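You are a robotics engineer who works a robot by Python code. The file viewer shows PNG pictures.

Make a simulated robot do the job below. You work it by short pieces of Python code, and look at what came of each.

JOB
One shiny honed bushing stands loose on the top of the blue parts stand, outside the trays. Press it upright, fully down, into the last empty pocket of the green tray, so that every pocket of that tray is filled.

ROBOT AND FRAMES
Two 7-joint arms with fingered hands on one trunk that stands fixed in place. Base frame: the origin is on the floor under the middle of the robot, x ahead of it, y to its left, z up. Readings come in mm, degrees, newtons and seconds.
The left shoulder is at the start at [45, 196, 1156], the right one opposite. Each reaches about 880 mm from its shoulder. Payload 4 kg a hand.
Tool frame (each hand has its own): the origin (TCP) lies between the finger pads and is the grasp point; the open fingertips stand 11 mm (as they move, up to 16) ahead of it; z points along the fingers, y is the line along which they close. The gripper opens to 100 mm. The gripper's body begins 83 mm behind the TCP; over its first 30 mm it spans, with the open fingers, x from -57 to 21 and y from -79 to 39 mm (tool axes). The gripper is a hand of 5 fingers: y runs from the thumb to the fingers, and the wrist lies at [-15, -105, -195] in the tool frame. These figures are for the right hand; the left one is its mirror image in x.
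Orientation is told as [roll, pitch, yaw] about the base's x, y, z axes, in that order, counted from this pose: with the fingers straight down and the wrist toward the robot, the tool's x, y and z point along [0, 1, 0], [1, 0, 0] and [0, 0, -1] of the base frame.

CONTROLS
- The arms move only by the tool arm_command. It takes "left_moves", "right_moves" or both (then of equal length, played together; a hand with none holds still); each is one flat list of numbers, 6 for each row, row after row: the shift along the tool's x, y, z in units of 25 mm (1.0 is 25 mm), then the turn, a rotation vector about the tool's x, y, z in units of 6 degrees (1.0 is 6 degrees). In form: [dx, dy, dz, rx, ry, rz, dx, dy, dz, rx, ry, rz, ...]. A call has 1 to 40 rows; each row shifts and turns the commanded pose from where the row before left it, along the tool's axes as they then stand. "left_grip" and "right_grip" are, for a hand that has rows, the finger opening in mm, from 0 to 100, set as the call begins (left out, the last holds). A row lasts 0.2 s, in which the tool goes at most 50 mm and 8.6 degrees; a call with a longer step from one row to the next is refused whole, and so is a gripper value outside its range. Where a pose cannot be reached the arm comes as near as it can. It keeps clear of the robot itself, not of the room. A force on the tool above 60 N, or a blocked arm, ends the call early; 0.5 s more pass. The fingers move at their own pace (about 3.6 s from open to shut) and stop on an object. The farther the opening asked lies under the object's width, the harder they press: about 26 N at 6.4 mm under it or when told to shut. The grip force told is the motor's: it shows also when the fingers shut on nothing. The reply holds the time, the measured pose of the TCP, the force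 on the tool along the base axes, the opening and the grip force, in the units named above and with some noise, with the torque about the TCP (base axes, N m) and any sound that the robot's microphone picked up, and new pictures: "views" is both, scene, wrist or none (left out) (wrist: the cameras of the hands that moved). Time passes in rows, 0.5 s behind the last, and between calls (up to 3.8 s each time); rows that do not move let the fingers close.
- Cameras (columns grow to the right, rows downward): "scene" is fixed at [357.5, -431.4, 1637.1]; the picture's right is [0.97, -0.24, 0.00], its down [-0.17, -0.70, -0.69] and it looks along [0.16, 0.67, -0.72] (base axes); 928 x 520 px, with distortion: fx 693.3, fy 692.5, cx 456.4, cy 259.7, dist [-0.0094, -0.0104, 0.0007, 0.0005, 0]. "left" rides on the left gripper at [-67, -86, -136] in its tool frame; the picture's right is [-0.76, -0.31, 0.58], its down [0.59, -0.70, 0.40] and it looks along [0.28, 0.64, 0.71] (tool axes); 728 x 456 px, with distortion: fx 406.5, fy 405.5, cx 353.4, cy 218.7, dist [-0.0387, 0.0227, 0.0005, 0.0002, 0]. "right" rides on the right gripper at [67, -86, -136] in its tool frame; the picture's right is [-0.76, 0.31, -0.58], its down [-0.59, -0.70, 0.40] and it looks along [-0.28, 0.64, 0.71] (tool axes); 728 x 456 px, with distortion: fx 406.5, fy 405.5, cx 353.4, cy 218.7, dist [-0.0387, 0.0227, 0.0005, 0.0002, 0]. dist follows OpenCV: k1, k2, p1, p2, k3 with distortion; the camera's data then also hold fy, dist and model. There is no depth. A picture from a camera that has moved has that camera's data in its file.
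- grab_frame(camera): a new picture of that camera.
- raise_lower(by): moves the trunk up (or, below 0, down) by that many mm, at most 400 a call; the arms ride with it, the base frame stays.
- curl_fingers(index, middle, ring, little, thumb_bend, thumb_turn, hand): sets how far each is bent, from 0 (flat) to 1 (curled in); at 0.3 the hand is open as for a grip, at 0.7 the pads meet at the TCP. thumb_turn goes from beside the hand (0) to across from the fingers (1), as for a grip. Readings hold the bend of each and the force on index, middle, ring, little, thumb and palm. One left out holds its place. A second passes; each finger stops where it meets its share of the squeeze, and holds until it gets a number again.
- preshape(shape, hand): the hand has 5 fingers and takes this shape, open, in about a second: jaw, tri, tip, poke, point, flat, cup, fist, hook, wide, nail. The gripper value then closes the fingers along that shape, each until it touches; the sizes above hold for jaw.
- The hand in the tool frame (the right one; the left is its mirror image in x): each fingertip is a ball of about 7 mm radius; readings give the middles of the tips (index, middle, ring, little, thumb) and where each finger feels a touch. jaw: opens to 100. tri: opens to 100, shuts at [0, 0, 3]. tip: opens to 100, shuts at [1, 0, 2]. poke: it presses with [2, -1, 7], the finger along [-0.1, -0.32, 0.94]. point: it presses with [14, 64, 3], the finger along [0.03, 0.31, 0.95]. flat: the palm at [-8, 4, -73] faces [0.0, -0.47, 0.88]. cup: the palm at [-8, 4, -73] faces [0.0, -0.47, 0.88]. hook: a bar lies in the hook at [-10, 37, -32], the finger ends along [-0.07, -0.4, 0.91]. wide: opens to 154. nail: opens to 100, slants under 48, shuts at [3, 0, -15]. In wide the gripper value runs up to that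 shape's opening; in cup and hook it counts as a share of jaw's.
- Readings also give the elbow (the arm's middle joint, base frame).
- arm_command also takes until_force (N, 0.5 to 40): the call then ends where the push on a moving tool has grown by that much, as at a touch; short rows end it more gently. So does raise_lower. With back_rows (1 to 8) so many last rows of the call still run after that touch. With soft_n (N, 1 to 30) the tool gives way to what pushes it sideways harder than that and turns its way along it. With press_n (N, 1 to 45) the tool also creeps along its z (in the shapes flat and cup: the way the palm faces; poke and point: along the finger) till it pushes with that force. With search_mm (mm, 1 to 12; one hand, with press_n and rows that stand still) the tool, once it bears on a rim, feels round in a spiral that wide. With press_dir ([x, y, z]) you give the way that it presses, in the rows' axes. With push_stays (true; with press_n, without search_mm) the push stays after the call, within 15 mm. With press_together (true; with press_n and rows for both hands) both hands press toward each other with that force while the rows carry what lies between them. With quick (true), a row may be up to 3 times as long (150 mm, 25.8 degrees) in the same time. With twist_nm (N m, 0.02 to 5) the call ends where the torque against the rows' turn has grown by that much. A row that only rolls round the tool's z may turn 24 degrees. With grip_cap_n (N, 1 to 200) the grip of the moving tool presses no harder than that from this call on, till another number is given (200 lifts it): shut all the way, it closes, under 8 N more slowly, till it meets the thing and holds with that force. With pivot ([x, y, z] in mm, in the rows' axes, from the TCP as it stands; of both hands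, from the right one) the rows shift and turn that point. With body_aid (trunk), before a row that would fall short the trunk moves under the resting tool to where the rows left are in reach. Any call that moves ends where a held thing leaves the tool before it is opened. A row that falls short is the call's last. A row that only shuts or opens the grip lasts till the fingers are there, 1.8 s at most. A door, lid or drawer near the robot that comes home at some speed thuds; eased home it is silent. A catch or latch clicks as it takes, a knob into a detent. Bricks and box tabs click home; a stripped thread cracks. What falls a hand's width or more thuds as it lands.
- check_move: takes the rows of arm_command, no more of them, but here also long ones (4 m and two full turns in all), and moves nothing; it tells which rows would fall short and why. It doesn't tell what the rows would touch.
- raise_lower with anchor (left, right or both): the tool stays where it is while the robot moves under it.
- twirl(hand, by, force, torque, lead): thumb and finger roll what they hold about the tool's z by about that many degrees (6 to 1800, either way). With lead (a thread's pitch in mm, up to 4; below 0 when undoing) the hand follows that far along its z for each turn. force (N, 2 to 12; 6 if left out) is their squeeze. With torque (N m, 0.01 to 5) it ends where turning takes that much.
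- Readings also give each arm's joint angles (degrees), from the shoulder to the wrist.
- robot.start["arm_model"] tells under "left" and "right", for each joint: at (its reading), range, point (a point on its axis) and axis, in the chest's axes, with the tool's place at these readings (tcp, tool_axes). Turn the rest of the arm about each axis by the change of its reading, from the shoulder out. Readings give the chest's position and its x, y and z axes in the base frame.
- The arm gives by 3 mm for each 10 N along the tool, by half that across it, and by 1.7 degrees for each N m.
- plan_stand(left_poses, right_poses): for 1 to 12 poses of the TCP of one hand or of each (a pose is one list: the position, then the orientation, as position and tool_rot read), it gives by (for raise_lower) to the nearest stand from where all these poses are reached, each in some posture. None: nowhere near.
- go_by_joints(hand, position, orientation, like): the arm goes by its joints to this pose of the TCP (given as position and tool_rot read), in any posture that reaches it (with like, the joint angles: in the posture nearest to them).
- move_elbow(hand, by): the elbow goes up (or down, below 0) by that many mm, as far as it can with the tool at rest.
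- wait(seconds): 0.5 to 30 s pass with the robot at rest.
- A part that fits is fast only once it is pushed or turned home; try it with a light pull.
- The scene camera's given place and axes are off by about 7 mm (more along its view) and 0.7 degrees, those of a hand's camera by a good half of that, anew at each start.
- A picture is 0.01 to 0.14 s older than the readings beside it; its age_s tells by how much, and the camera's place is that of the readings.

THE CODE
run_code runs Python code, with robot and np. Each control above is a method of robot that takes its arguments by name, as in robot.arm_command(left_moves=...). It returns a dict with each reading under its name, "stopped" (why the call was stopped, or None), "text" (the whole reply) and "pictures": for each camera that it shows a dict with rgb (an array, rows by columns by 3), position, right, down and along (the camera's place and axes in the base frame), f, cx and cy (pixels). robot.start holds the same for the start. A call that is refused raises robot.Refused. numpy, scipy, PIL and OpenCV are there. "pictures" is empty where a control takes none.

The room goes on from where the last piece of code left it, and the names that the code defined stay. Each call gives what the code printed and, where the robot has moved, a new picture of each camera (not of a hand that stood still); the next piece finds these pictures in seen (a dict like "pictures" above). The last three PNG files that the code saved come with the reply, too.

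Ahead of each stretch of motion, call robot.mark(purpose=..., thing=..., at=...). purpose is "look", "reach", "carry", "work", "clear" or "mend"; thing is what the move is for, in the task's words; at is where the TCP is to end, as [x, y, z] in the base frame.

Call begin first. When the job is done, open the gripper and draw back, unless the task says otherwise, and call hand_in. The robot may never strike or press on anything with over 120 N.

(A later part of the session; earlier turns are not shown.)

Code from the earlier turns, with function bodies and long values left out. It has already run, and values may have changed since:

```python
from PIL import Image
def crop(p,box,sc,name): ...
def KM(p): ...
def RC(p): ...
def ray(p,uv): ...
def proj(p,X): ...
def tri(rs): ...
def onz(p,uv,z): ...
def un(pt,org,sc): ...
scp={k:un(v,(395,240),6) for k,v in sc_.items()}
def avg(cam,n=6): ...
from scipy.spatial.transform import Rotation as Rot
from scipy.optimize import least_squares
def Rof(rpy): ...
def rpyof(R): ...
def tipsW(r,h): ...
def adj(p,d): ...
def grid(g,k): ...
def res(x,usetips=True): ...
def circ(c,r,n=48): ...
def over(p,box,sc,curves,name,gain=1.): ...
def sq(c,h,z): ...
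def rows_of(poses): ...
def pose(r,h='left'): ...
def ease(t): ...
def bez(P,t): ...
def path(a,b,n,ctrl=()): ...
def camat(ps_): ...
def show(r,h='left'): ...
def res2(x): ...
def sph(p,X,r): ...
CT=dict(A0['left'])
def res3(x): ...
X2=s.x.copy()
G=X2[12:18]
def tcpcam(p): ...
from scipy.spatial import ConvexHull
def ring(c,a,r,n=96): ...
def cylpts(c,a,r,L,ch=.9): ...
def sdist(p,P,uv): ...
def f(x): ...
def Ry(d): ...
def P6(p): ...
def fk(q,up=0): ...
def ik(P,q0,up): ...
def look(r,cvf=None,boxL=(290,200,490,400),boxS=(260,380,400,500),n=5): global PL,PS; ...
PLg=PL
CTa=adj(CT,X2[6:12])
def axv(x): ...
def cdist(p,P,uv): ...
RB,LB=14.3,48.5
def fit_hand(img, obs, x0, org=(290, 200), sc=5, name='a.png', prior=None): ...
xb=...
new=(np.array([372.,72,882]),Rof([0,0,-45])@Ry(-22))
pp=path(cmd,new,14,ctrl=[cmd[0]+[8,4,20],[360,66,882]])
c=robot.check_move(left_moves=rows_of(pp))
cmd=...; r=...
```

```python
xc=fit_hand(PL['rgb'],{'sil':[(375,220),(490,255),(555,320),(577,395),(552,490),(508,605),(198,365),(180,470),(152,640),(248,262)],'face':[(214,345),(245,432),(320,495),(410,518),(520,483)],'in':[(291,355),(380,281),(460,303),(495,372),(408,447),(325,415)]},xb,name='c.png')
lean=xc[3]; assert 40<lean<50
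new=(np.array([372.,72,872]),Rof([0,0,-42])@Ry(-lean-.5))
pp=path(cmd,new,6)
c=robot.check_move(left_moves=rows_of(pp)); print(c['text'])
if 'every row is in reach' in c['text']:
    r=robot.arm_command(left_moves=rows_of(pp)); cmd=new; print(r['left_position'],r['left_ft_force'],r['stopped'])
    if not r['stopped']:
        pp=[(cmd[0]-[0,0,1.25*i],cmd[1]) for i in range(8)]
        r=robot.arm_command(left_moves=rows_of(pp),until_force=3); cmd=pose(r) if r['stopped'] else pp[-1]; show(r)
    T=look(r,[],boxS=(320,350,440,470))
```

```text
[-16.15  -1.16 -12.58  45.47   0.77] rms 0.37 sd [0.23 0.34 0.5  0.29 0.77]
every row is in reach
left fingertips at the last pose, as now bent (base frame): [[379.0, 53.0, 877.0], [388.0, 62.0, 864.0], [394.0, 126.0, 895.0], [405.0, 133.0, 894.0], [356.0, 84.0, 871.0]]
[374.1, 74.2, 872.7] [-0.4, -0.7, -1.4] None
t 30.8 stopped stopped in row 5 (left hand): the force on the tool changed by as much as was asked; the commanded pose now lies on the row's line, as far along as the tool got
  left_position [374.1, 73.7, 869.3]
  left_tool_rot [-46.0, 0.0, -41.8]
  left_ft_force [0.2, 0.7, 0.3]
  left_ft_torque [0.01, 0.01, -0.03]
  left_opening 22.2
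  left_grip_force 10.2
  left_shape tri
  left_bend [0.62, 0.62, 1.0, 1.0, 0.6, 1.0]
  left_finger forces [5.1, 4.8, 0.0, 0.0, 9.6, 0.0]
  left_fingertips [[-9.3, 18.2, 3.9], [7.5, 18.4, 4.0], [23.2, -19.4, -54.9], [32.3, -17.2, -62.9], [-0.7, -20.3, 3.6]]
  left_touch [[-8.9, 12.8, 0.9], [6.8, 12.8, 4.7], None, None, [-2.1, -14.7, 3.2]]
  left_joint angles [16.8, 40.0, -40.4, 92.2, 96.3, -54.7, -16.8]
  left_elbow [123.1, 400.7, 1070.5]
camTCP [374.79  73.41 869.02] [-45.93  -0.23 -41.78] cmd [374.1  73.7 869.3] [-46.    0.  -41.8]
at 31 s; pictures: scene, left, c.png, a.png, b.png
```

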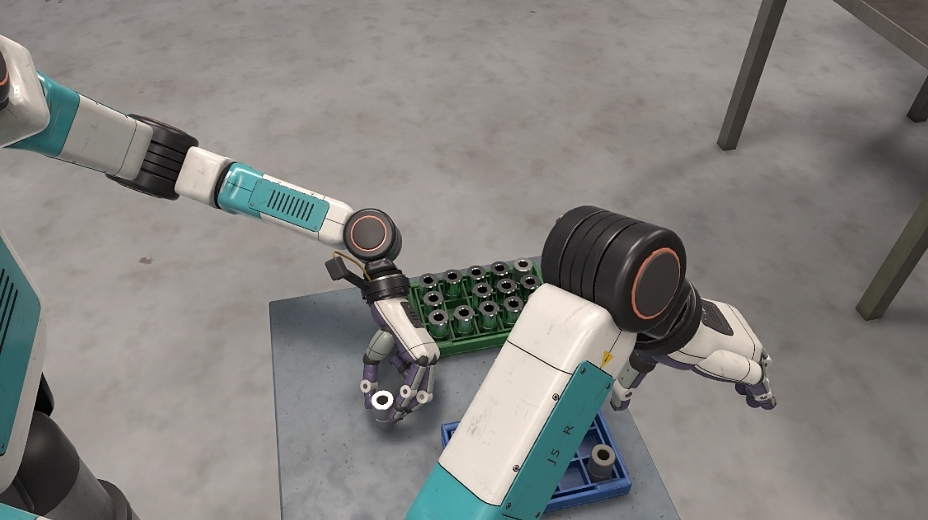

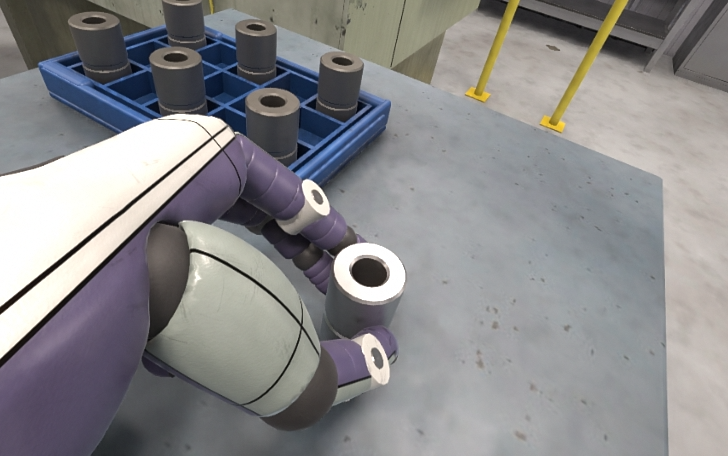

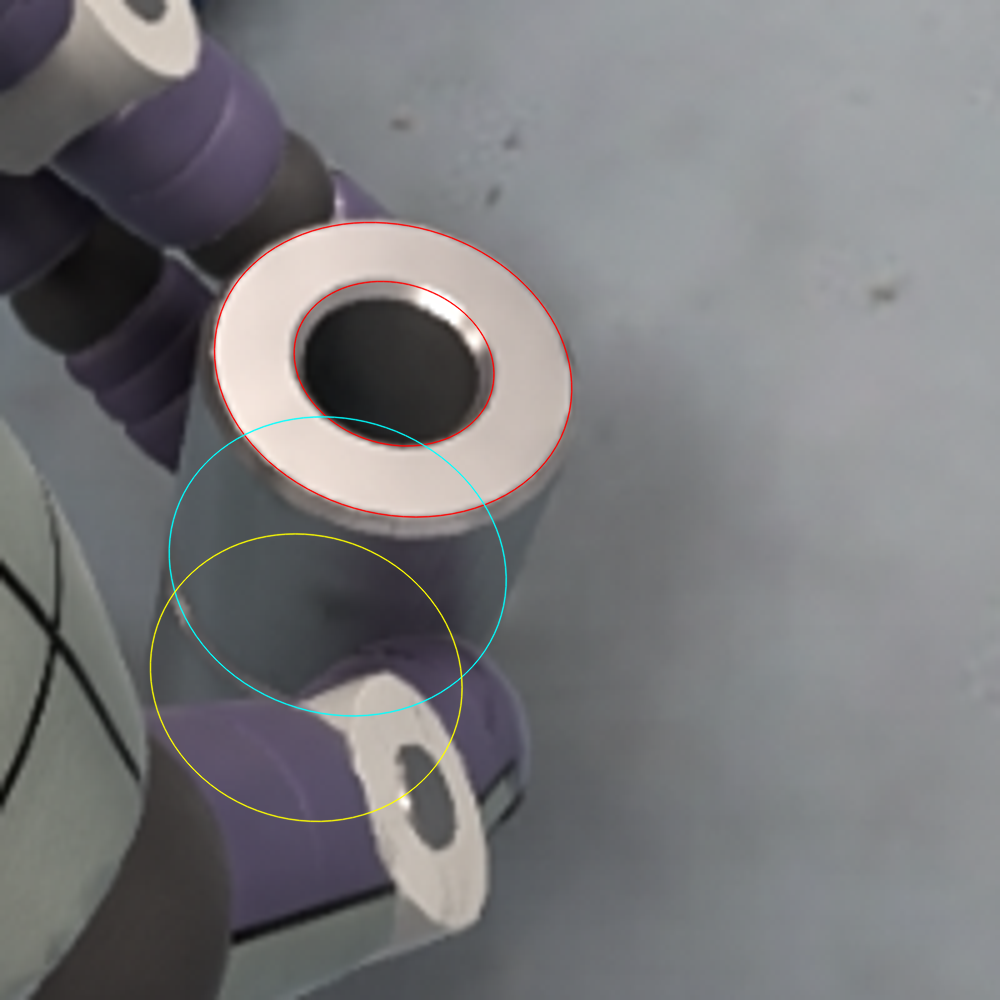

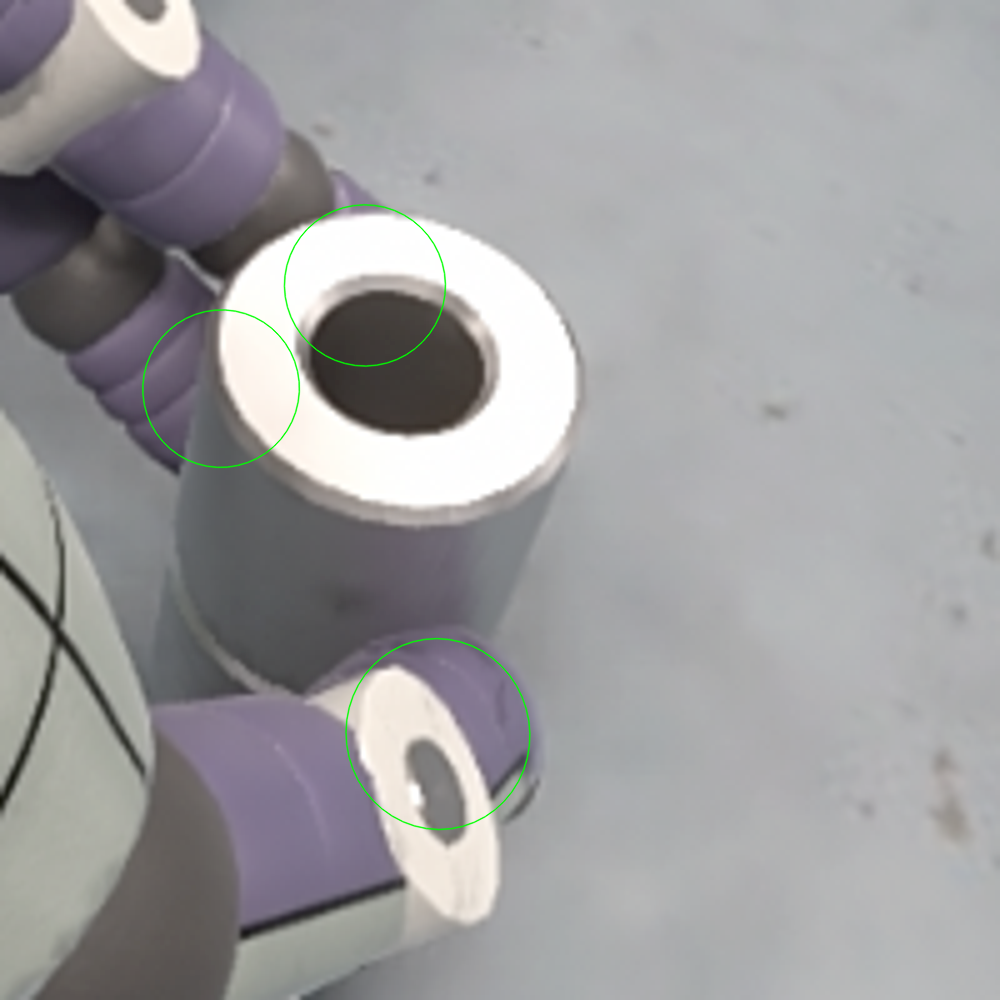

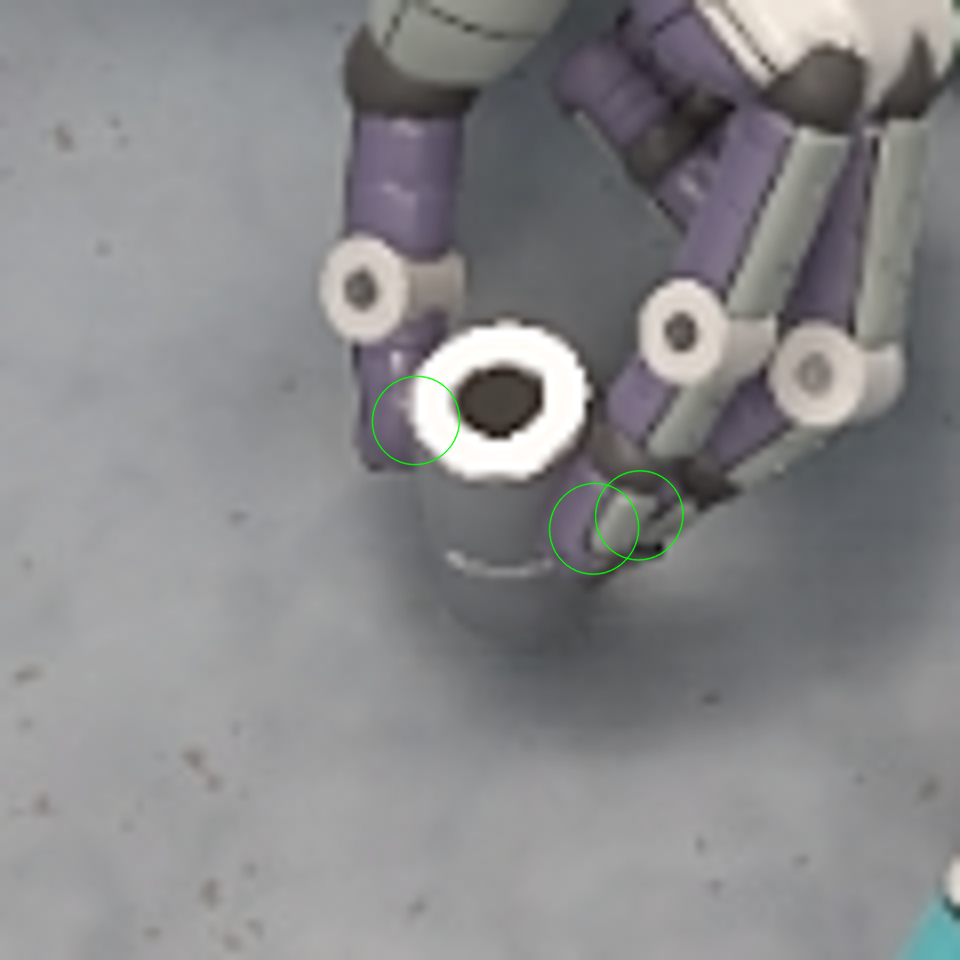

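```python
def Rx(d): return Rot.from_euler('x',d,degrees=True).as_matrix()
xd=fit_hand(PL['rgb'],{'sil':[(380,211),(495,246),(562,312),(584,388),(557,485),(511,605),(204,360),(186,465),(157,640),(254,254)],'face':[(220,340),(252,425),(325,486),(415,508),(526,474)],'in':[(296,348),(385,273),(465,295),(500,365),(412,437),(330,406)]},xc,name='c.png')
Btop=cmd[0]+cmd[1]@xd[:3]; print('top',Btop,'axis',cmd[1]@axv(xd))
assert (cmd[1]@axv(xd))[2]<-.997
Rt=Rof([0,0,-45])@Rx(-3)
tgt=Btop-[0,0,5.5]-Rt@[-0.4,0,3.2]
robot.mark(purpose="reach",thing="top of the honed bushing",at=[float(v) for v in tgt.round()])
new=(tgt,Rt)
pp=[cmd]*2+path(cmd,new,10)
c=robot.check_move(left_moves=rows_of(pp)); print(c['text'])
if 'every row is in reach' in c['text']:
    r=robot.arm_command(left_moves=rows_of(pp),left_grip=42); cmd=new; show(r)
    T=look(r,[(circ(Btop,13.4),(255,0,0))],boxS=(320,350,440,470))
```

```text
[-16.85  -0.82 -12.57  45.25   0.8 ] rms 0.33 sd [0.22 0.33 0.49 0.29 0.76]
top [371.71  72.26 890.15] axis [-0.   -0.02 -1.  ]
every row is in reach
left fingertips at the last pose, as now bent (base frame): [[376.0, 52.0, 886.0], [388.0, 64.0, 886.0], [371.0, 103.0, 943.0], [378.0, 108.0, 951.0], [355.0, 84.0, 885.0]]
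t 35.4 stopped None
  left_position [369.7, 70.8, 888.6]
  left_tool_rot [-0.2, -3.3, -45.3]
  left_ft_force [0.7, -0.3, 0.3]
  left_ft_torque [0.03, -0.02, -0.01]
  left_opening 41.3
  left_grip_force 0.1
  left_shape tri
  left_bend [0.53, 0.53, 0.94, 0.96, 0.53, 1.0]
  left_finger forces [0.0, 0.1, 0.0, 0.0, 0.0, 0.0]
  left_fingertips [[-8.9, 27.7, 4.4], [7.9, 27.8, 3.9], [24.0, -17.3, -41.2], [32.3, -16.1, -49.1], [0.2, -28.8, 3.0]]
  left_joint angles [13.3, 43.0, -47.1, 122.3, 30.3, -55.8, 12.1]
  left_elbow [101.3, 413.8, 1070.7]
camTCP [369.07  70.12 888.63] [ -0.22  -3.25 -45.25] cmd [371.88  72.66 887.85] [  0.  -3. -45.]
at 35 s; pictures: scene, left, c.png, a.png, b.png
```

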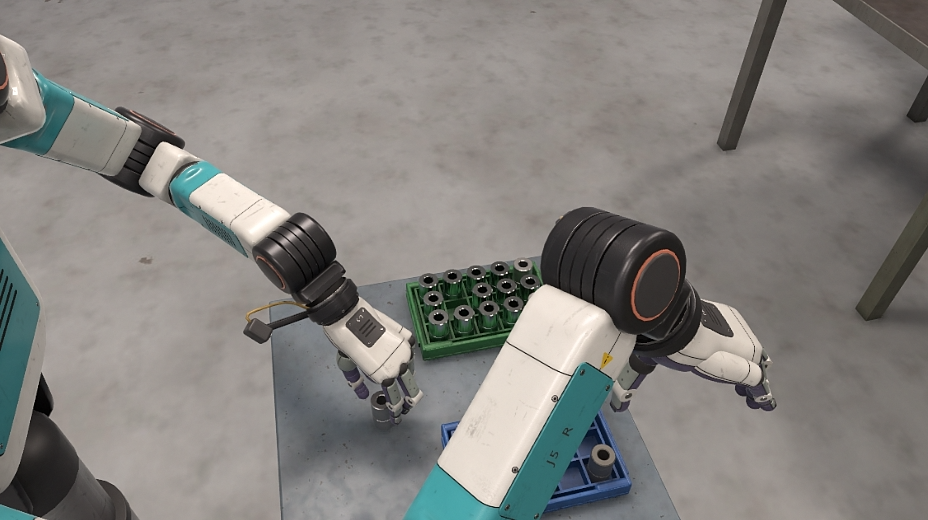

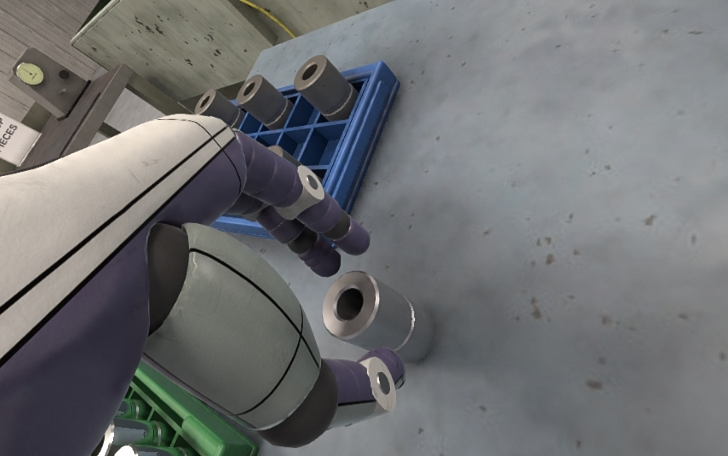

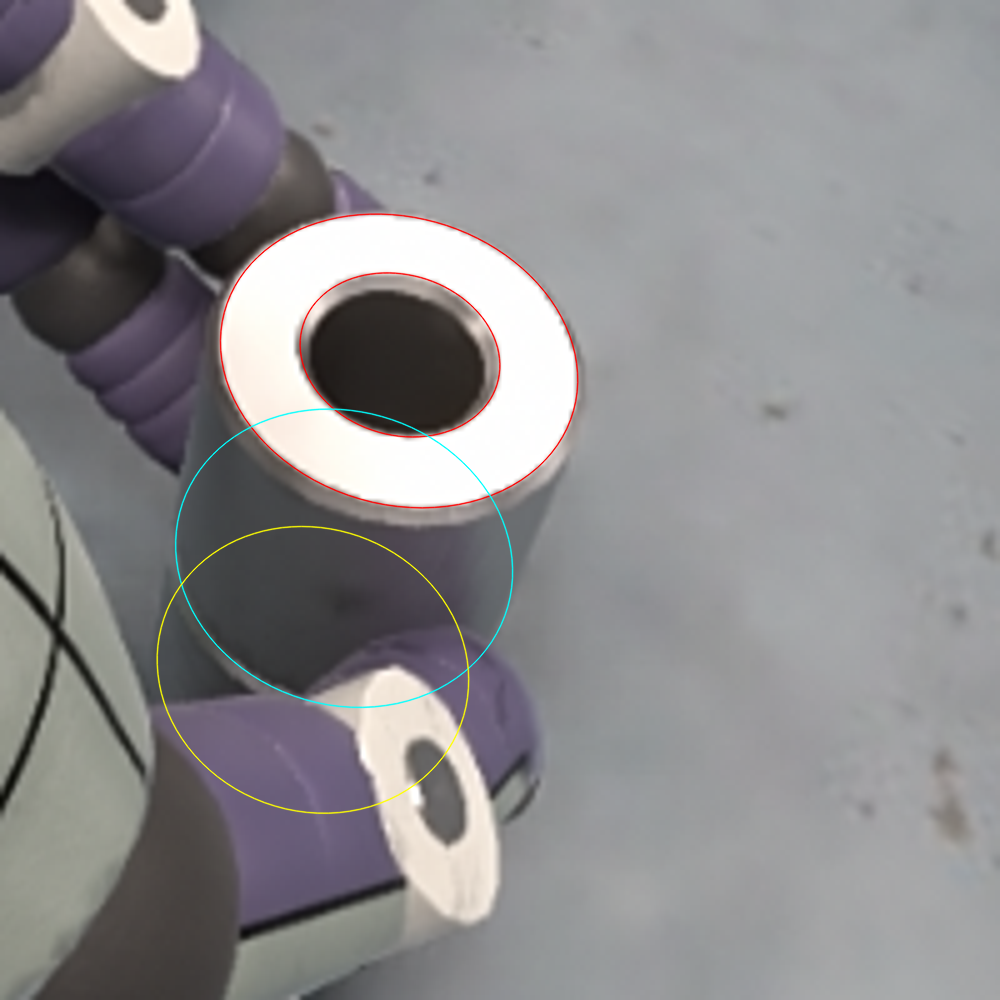

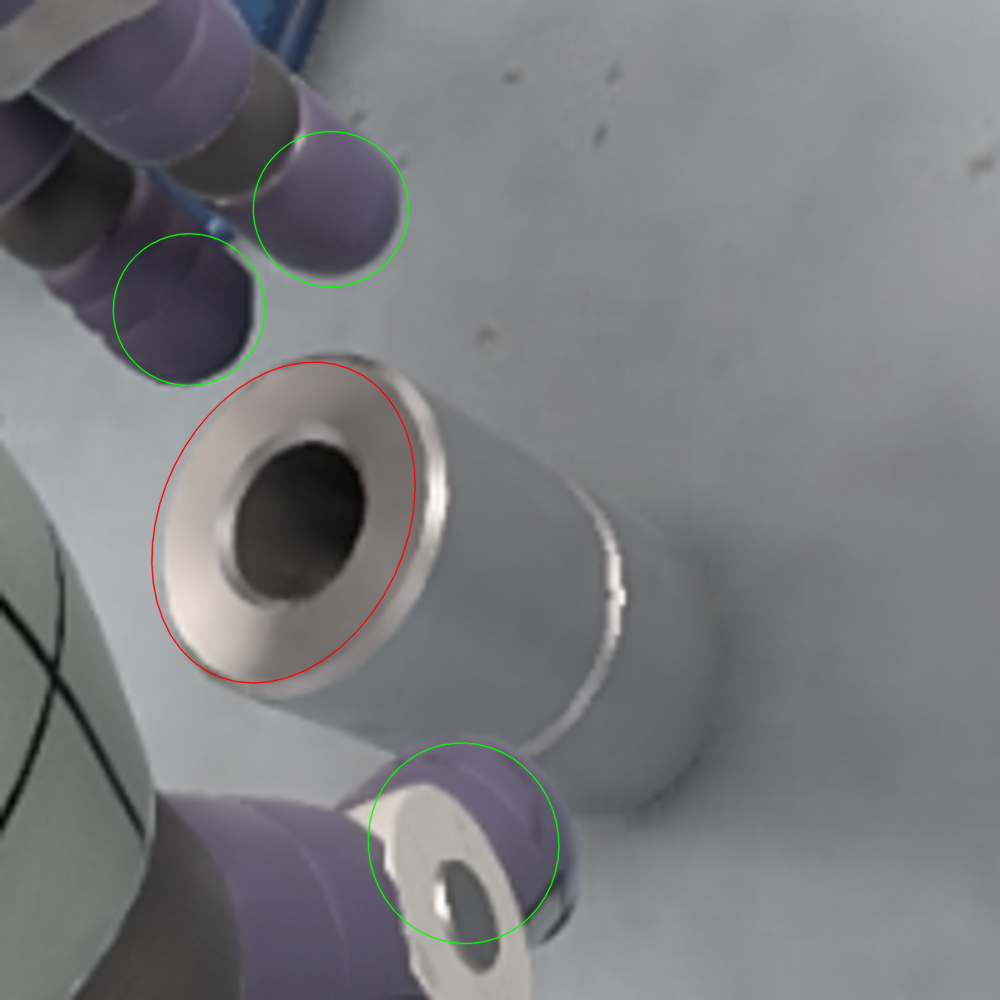

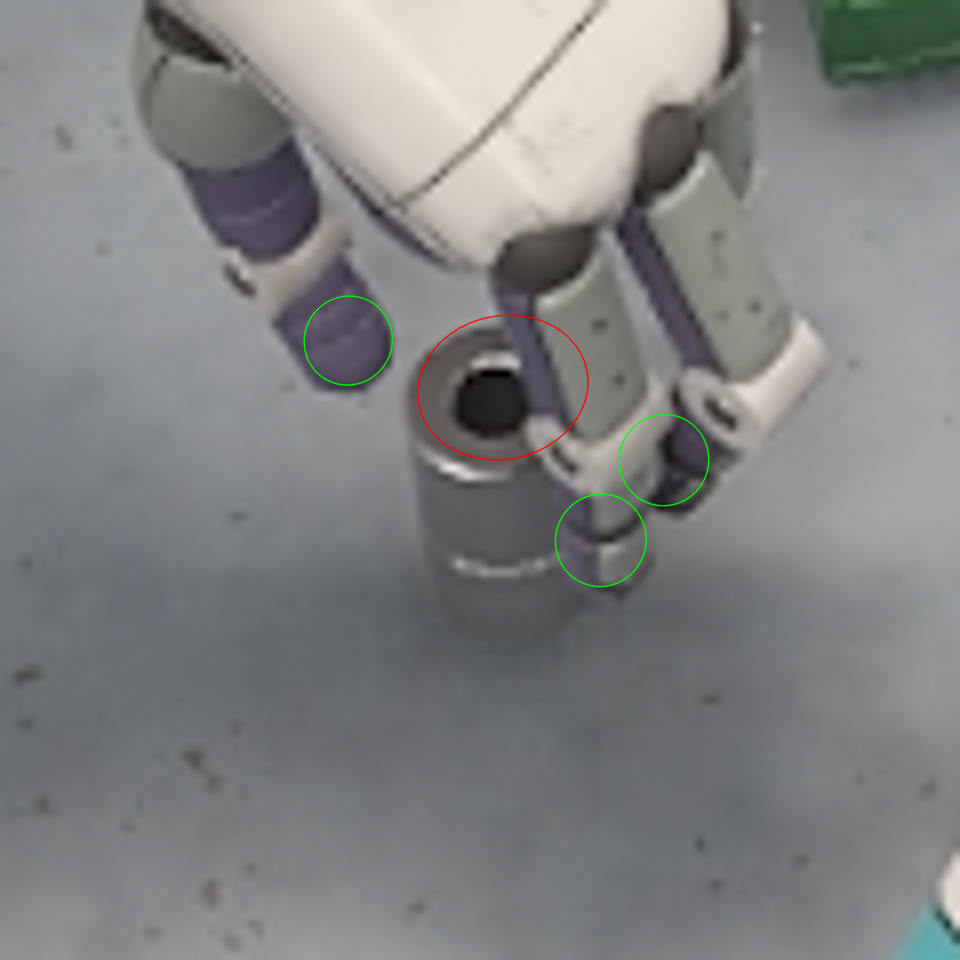

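```python
xe=fit_hand(PL['rgb'],{'sil':[(330,354),(240,390),(178,480),(164,580),(205,668),(300,713),(380,747),(450,409),(560,473),(718,650),(690,770)],'in':[(217,525),(255,450),(320,424),(240,595)],'face':[(426,480),(390,600),(320,665)]},[0,0,0,0,-3],name='c.png')
print(T[1].T@[0,0,-1], T[0]+T[1]@xe[:3])
print(tri([ray(PL,proj(CTa,xe[:3])[0]),ray(PS,un((494,398),(320,350),8))]))
```

```text
[ 2.15 -0.05 -1.68  0.22 -4.48] rms 0.56 sd [0.33 0.34 0.56 0.38 0.44]
[ 0.   -0.06  1.  ] [370.5   71.75 890.3 ]
(array([370.44,  71.29, 889.65]), [np.float64(0.6300440708323523), np.float64(0.6300440708324708)])
at 35 s; pictures: c.png
```

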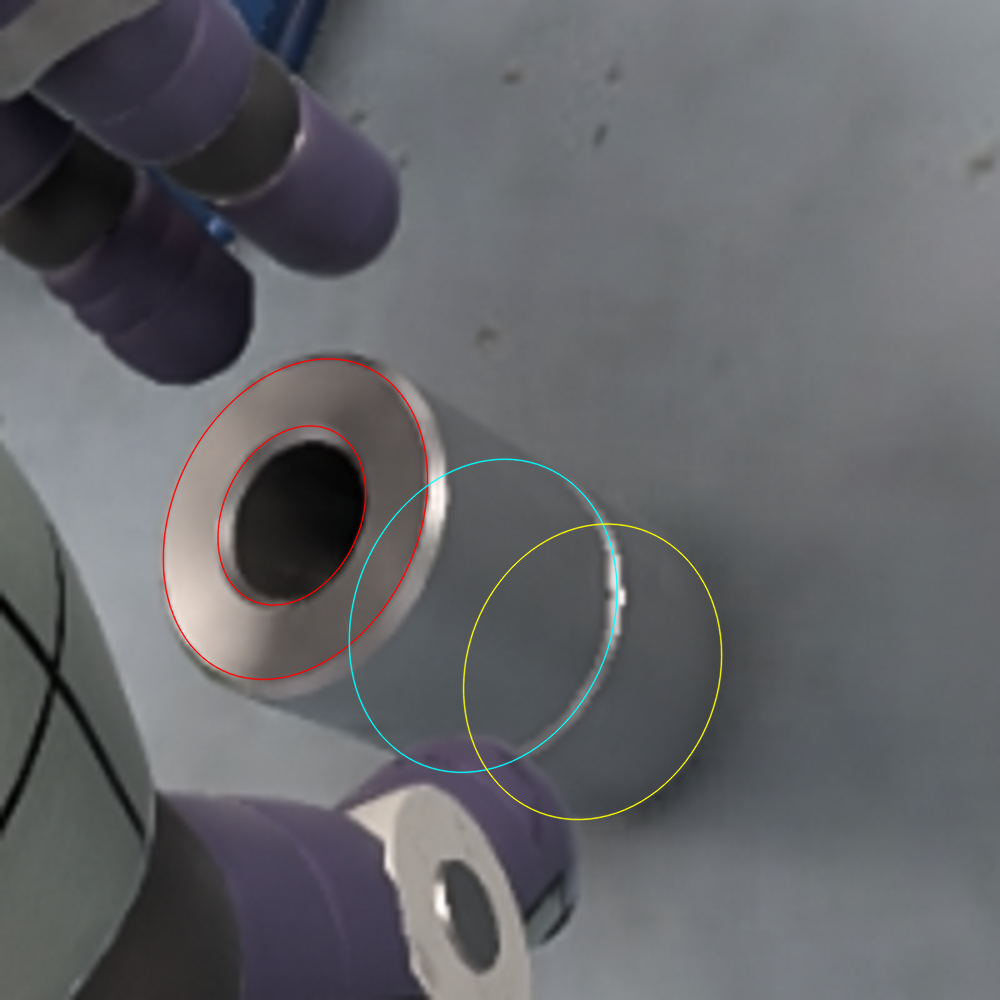

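```python
cmd=((np.array(r['left_position'])+T[0])/2,cmd[1])
new=(cmd[0]+cmd[1]@[2.4,0,1.0],cmd[1])
r=robot.arm_command(left_moves=rows_of([cmd]+[new]*6),left_grip=16,grip_cap_n=10); cmd=new; show(r)
T=look(r,[],boxS=(320,350,440,470)); PLg=PL
```

```text
t 37.0 stopped None
  left_position [371.4, 71.2, 888.1]
  left_tool_rot [-0.2, -3.3, -45.2]
  left_ft_force [0.0, 0.6, -0.5]
  left_mean force [-0.06, 0.03, 0.18]
  left_ft_torque [-0.01, 0.05, 0.0]
  left_opening 22.7
  left_grip_force 8.2
  left_shape tri
  left_bend [0.61, 0.63, 0.99, 1.0, 0.6, 1.0]
  left_finger forces [4.1, 2.3, 0.1, 0.0, 6.8, 0.0]
  left_fingertips [[-8.8, 16.9, 3.6], [9.0, 17.5, 3.0], [23.4, -18.2, -50.1], [31.4, -18.0, -60.1], [0.2, -20.4, 2.7]]
  left_touch [[-6.5, 12.8, 3.7], [6.8, 12.6, 3.5], None, None, [1.5, -15.0, 2.7]]
  left_joint angles [13.4, 43.2, -47.1, 122.1, 30.6, -55.5, 11.8]
  left_elbow [102.0, 415.0, 1073.0]
camTCP [370.9   72.03 888.53] [ -0.18  -3.34 -45.26] cmd [371.12  72.12 887.62] [  0.  -3. -45.]
at 37 s; pictures: scene, left, a.png, b.png
```

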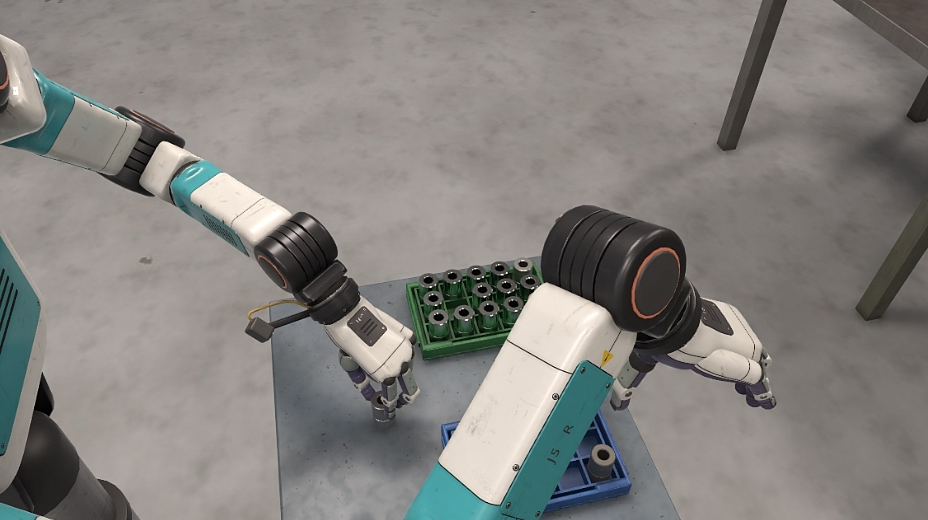

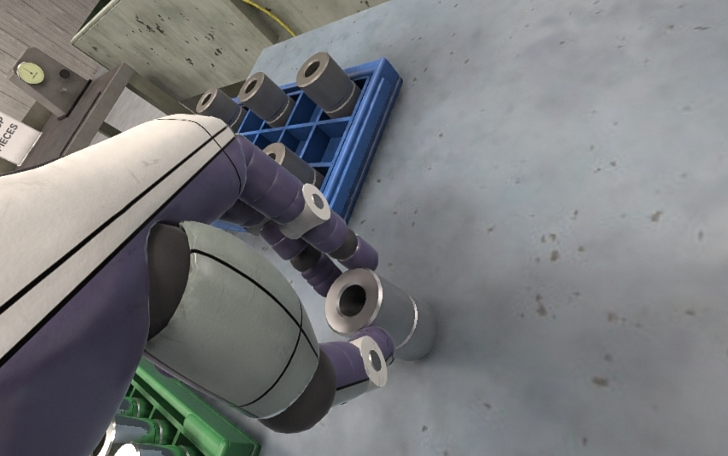

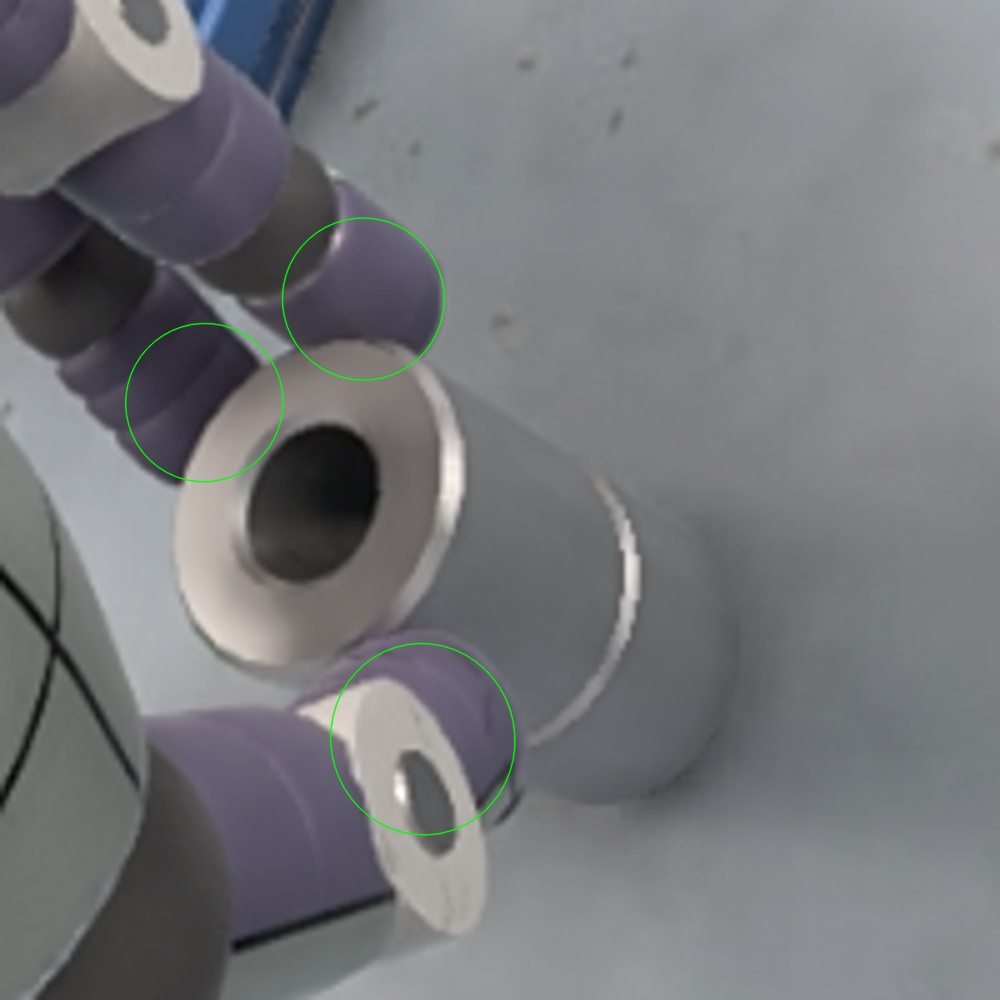

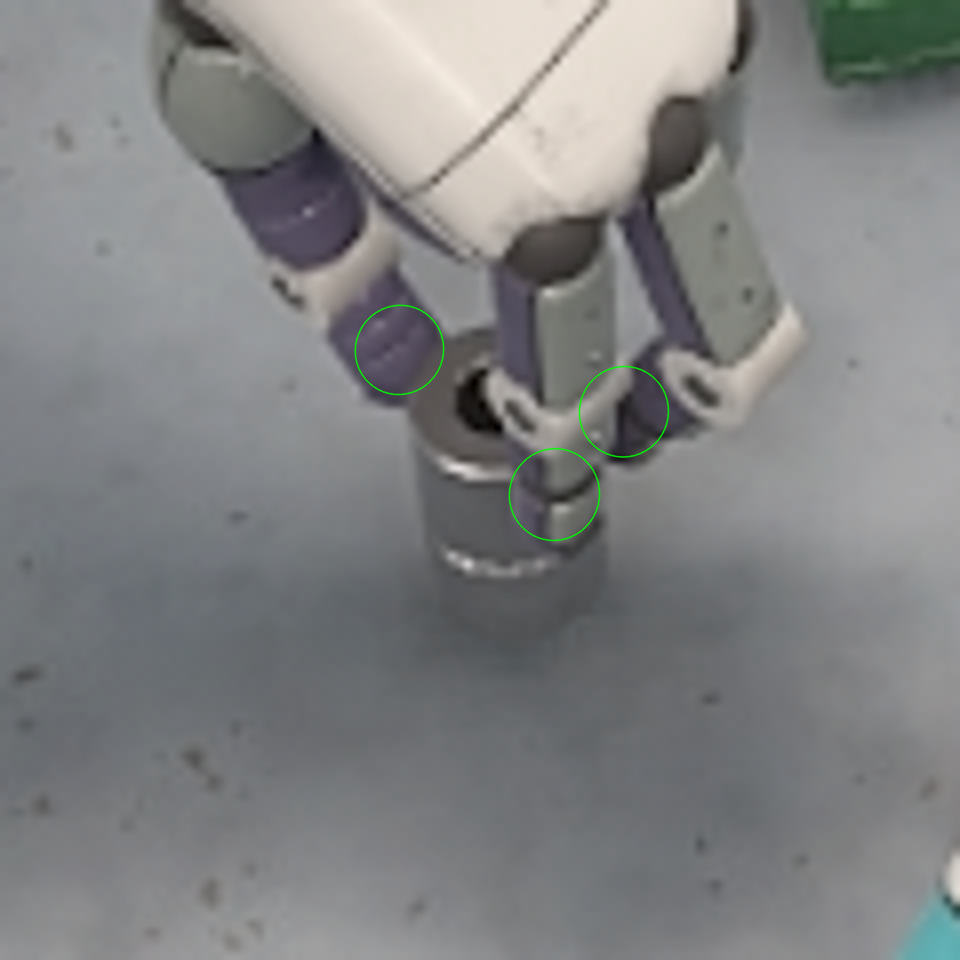

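```python
robot.mark(purpose="carry",thing="honed bushing to the empty pocket of the green tray",at=[503,221,903])
new=(cmd[0]+[0,0,5],cmd[1])
r=robot.arm_command(left_moves=rows_of([cmd]+path(cmd,new,3)+[new]*4)); cmd=new; show(r)
T=look(r,[],boxS=(320,350,440,470))
def cmpimg(A,B_):
    a_=A['rgb'][230:390,300:450];b_=B_['rgb'][230:390,300:450]
    m=np.dstack([a_.mean(2),b_.mean(2),b_.mean(2)]).astype(np.uint8)
    Image.fromarray(m).resize((900,960),Image.BICUBIC).save('c.png')
cmpimg(PLg,PL)
```

```text
t 38.9 stopped None
  left_position [372.1, 71.2, 892.0]
  left_tool_rot [-0.2, -3.3, -45.3]
  left_ft_force [-0.4, -0.6, -1.7]
  left_mean force [0.01, -0.03, -1.92]
  left_ft_torque [0.01, 0.06, -0.01]
  left_opening 21.8
  left_grip_force 10.4
  left_shape tri
  left_bend [0.62, 0.62, 1.0, 1.0, 0.6, 1.0]
  left_finger forces [5.1, 3.4, 0.0, 0.0, 8.4, 0.0]
  left_fingertips [[-8.8, 16.9, 3.6], [8.6, 17.6, 4.2], [23.4, -19.0, -55.2], [31.8, -16.8, -63.6], [0.2, -20.4, 2.7]]
  left_touch [[-7.2, 12.3, 4.3], [7.0, 11.8, 3.2], None, None, [0.0, -14.2, 3.3]]
  left_joint angles [13.9, 43.2, -46.9, 122.5, 31.1, -56.2, 11.9]
  left_elbow [105.7, 414.6, 1073.6]
camTCP [370.56  71.29 893.09] [ -0.23  -3.3  -45.52] cmd [371.12  72.12 892.62] [  0.  -3. -45.]
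at 39 s; pictures: scene, left, a.png, b.png, c.png
```

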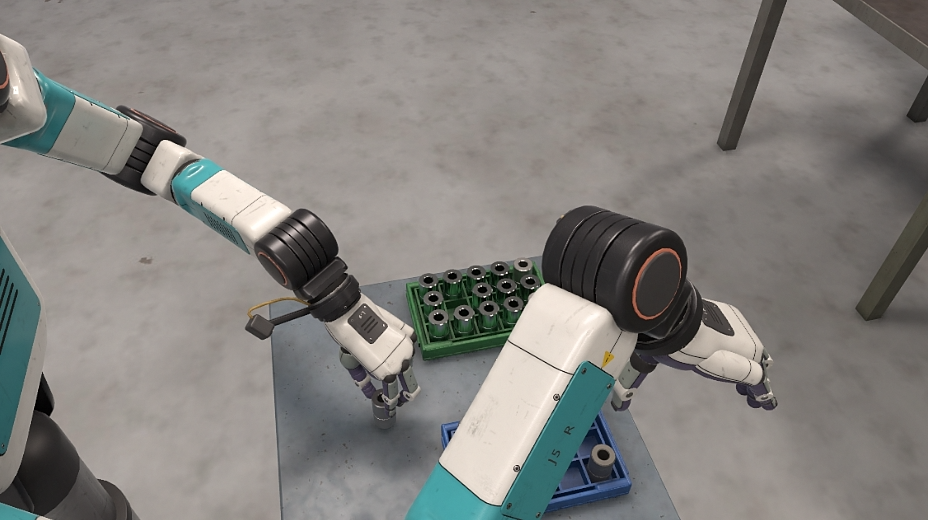

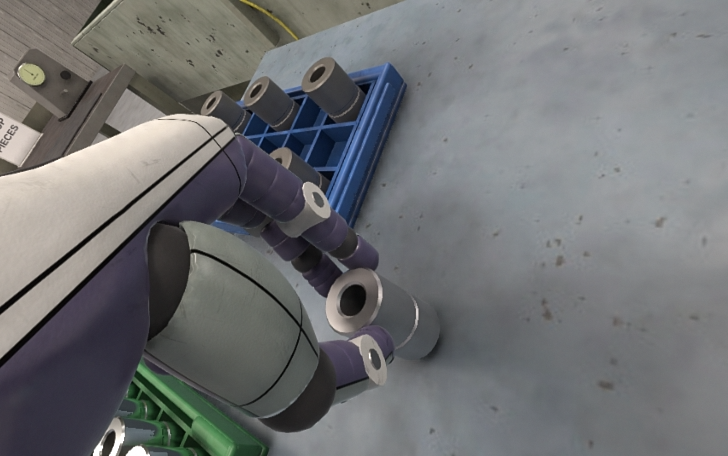

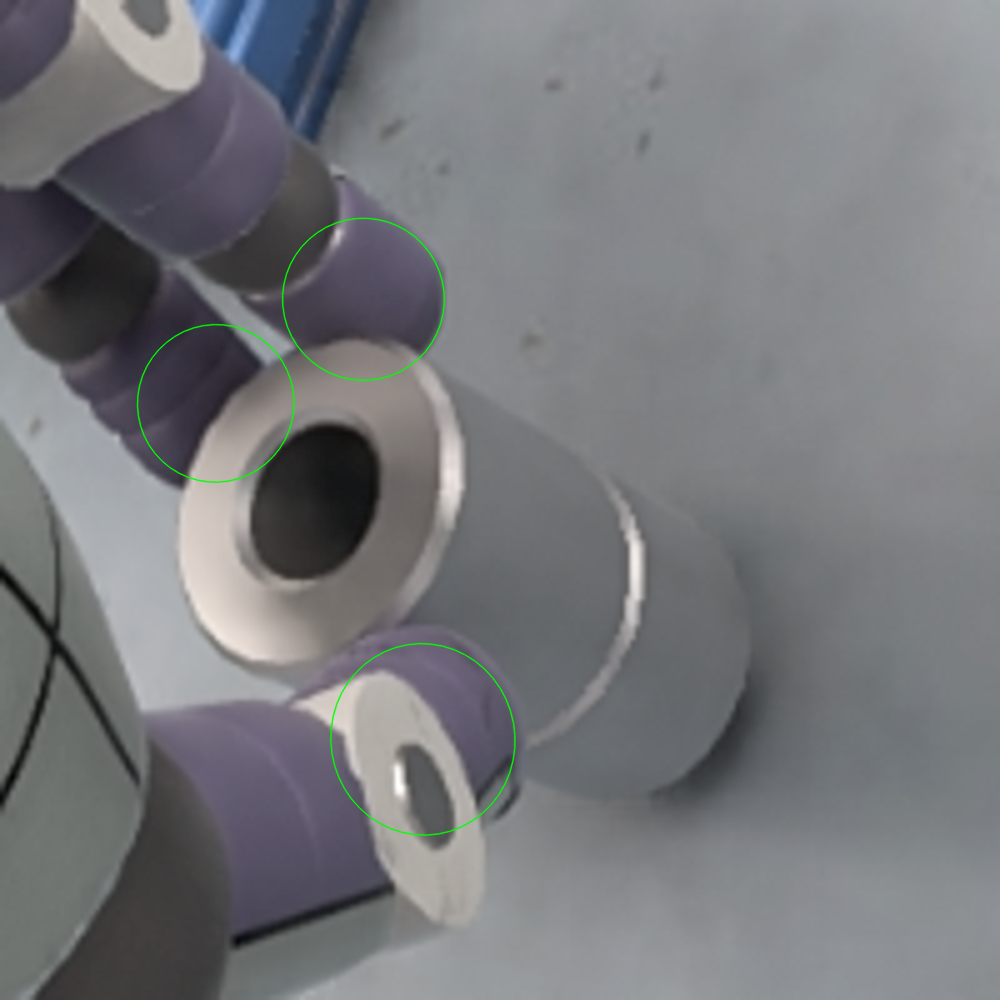

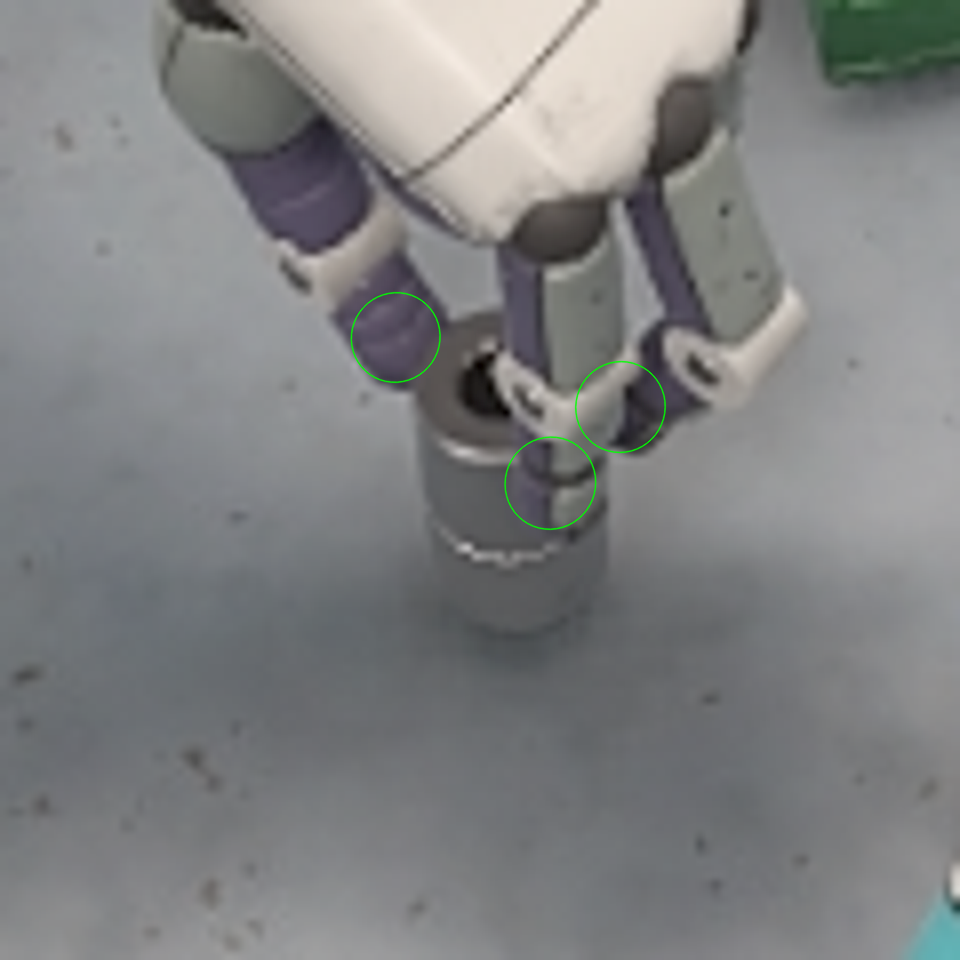

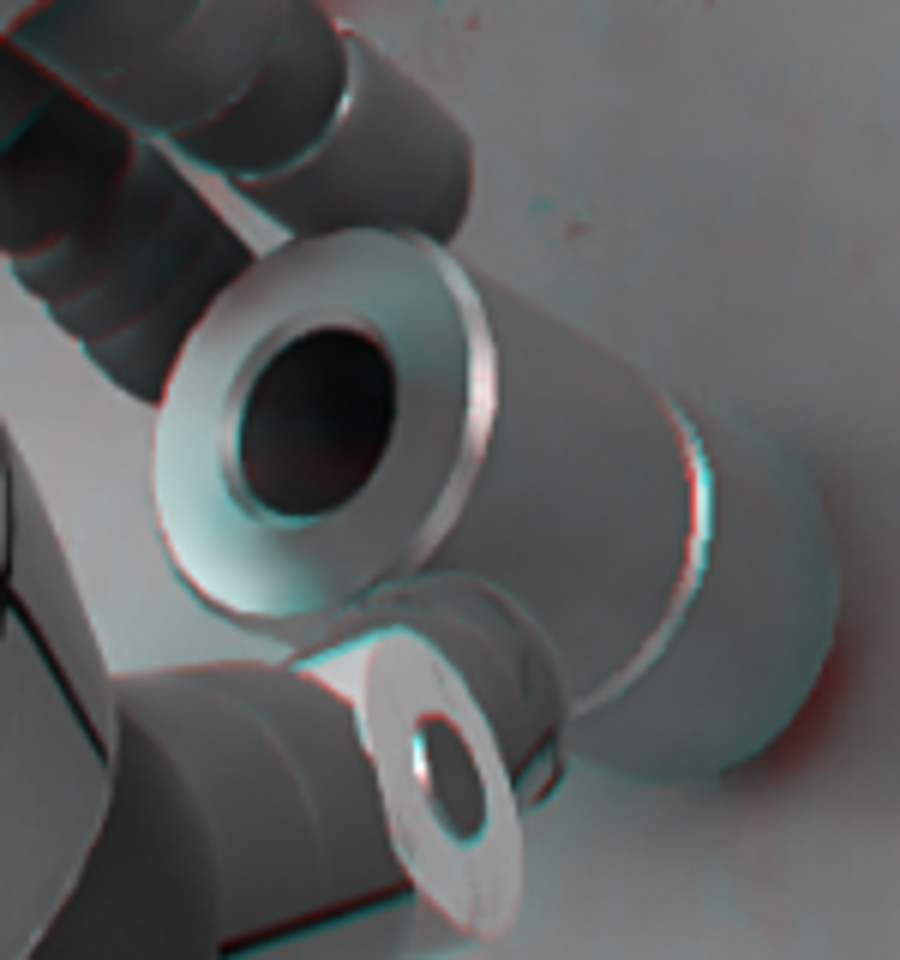

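```python
PLh=PL
new=(np.array([503.3,221,949]),cmd[1])
pp=path(cmd,new,14,ctrl=[cmd[0]+[8,8,48],[440,150,966]])
clr=min(p[2]-47.5-G[2] for p,_ in path(cmd,new,100,ctrl=[cmd[0]+[8,8,48],[440,150,966]]) if min(np.linalg.norm((p-grid(G,k))[:2]) for k in scp)<34)
c=robot.check_move(left_moves=rows_of(pp+[([503,221,895],new[1])])); print(c['text'],clr)
if 'every row is in reach' in c['text'] and clr>7:
    r=robot.arm_command(left_moves=rows_of(pp)); cmd=new; show(r)
    cvG=[(circ(grid(G,k),13.4),(255,0,0)) for k in scp]+[(sq(G,18,G[2]-33),(255,255,0))]
    T=look(r,cvG,boxL=(320,230,540,450),boxS=(390,210,520,340)); cmpimg(PLh,PL)
```

```text
every row is in reach
left fingertips at the last pose, as now bent (base frame): [[510.0, 202.0, 892.0], [522.0, 215.0, 892.0], [505.0, 252.0, 949.0], [512.0, 258.0, 957.0], [490.0, 235.0, 891.0]] 9.449252726559507
t 42.1 stopped None
  left_position [503.1, 220.4, 949.4]
  left_tool_rot [0.1, -2.9, -45.2]
  left_ft_force [0.6, -0.9, -2.5]
  left_ft_torque [0.01, 0.0, -0.02]
  left_opening 20.0
  left_grip_force 9.5
  left_shape tri
  left_bend [0.61, 0.63, 1.0, 1.0, 0.61, 1.0]
  left_finger forces [5.5, 3.6, 0.1, 0.0, 8.6, 0.0]
  left_fingertips [[-8.8, 16.9, 3.6], [9.0, 16.1, 2.6], [23.4, -19.0, -55.2], [31.8, -16.8, -63.6], [0.2, -20.4, 2.7]]
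  left_touch [[-7.2, 12.0, 4.1], [7.1, 11.4, 3.4], None, None, [-0.4, -14.9, 3.0]]
  left_joint angles [29.5, 53.6, -39.6, 101.9, 68.5, -52.9, -16.1]
  left_elbow [150.4, 460.1, 1143.2]
camTCP [501.96 221.19 949.64] [  0.01  -2.97 -45.34] cmd [503.3 221.  949. ] [  0.  -3. -45.]
at 42 s; pictures: scene, left, a.png, b.png, c.png
```

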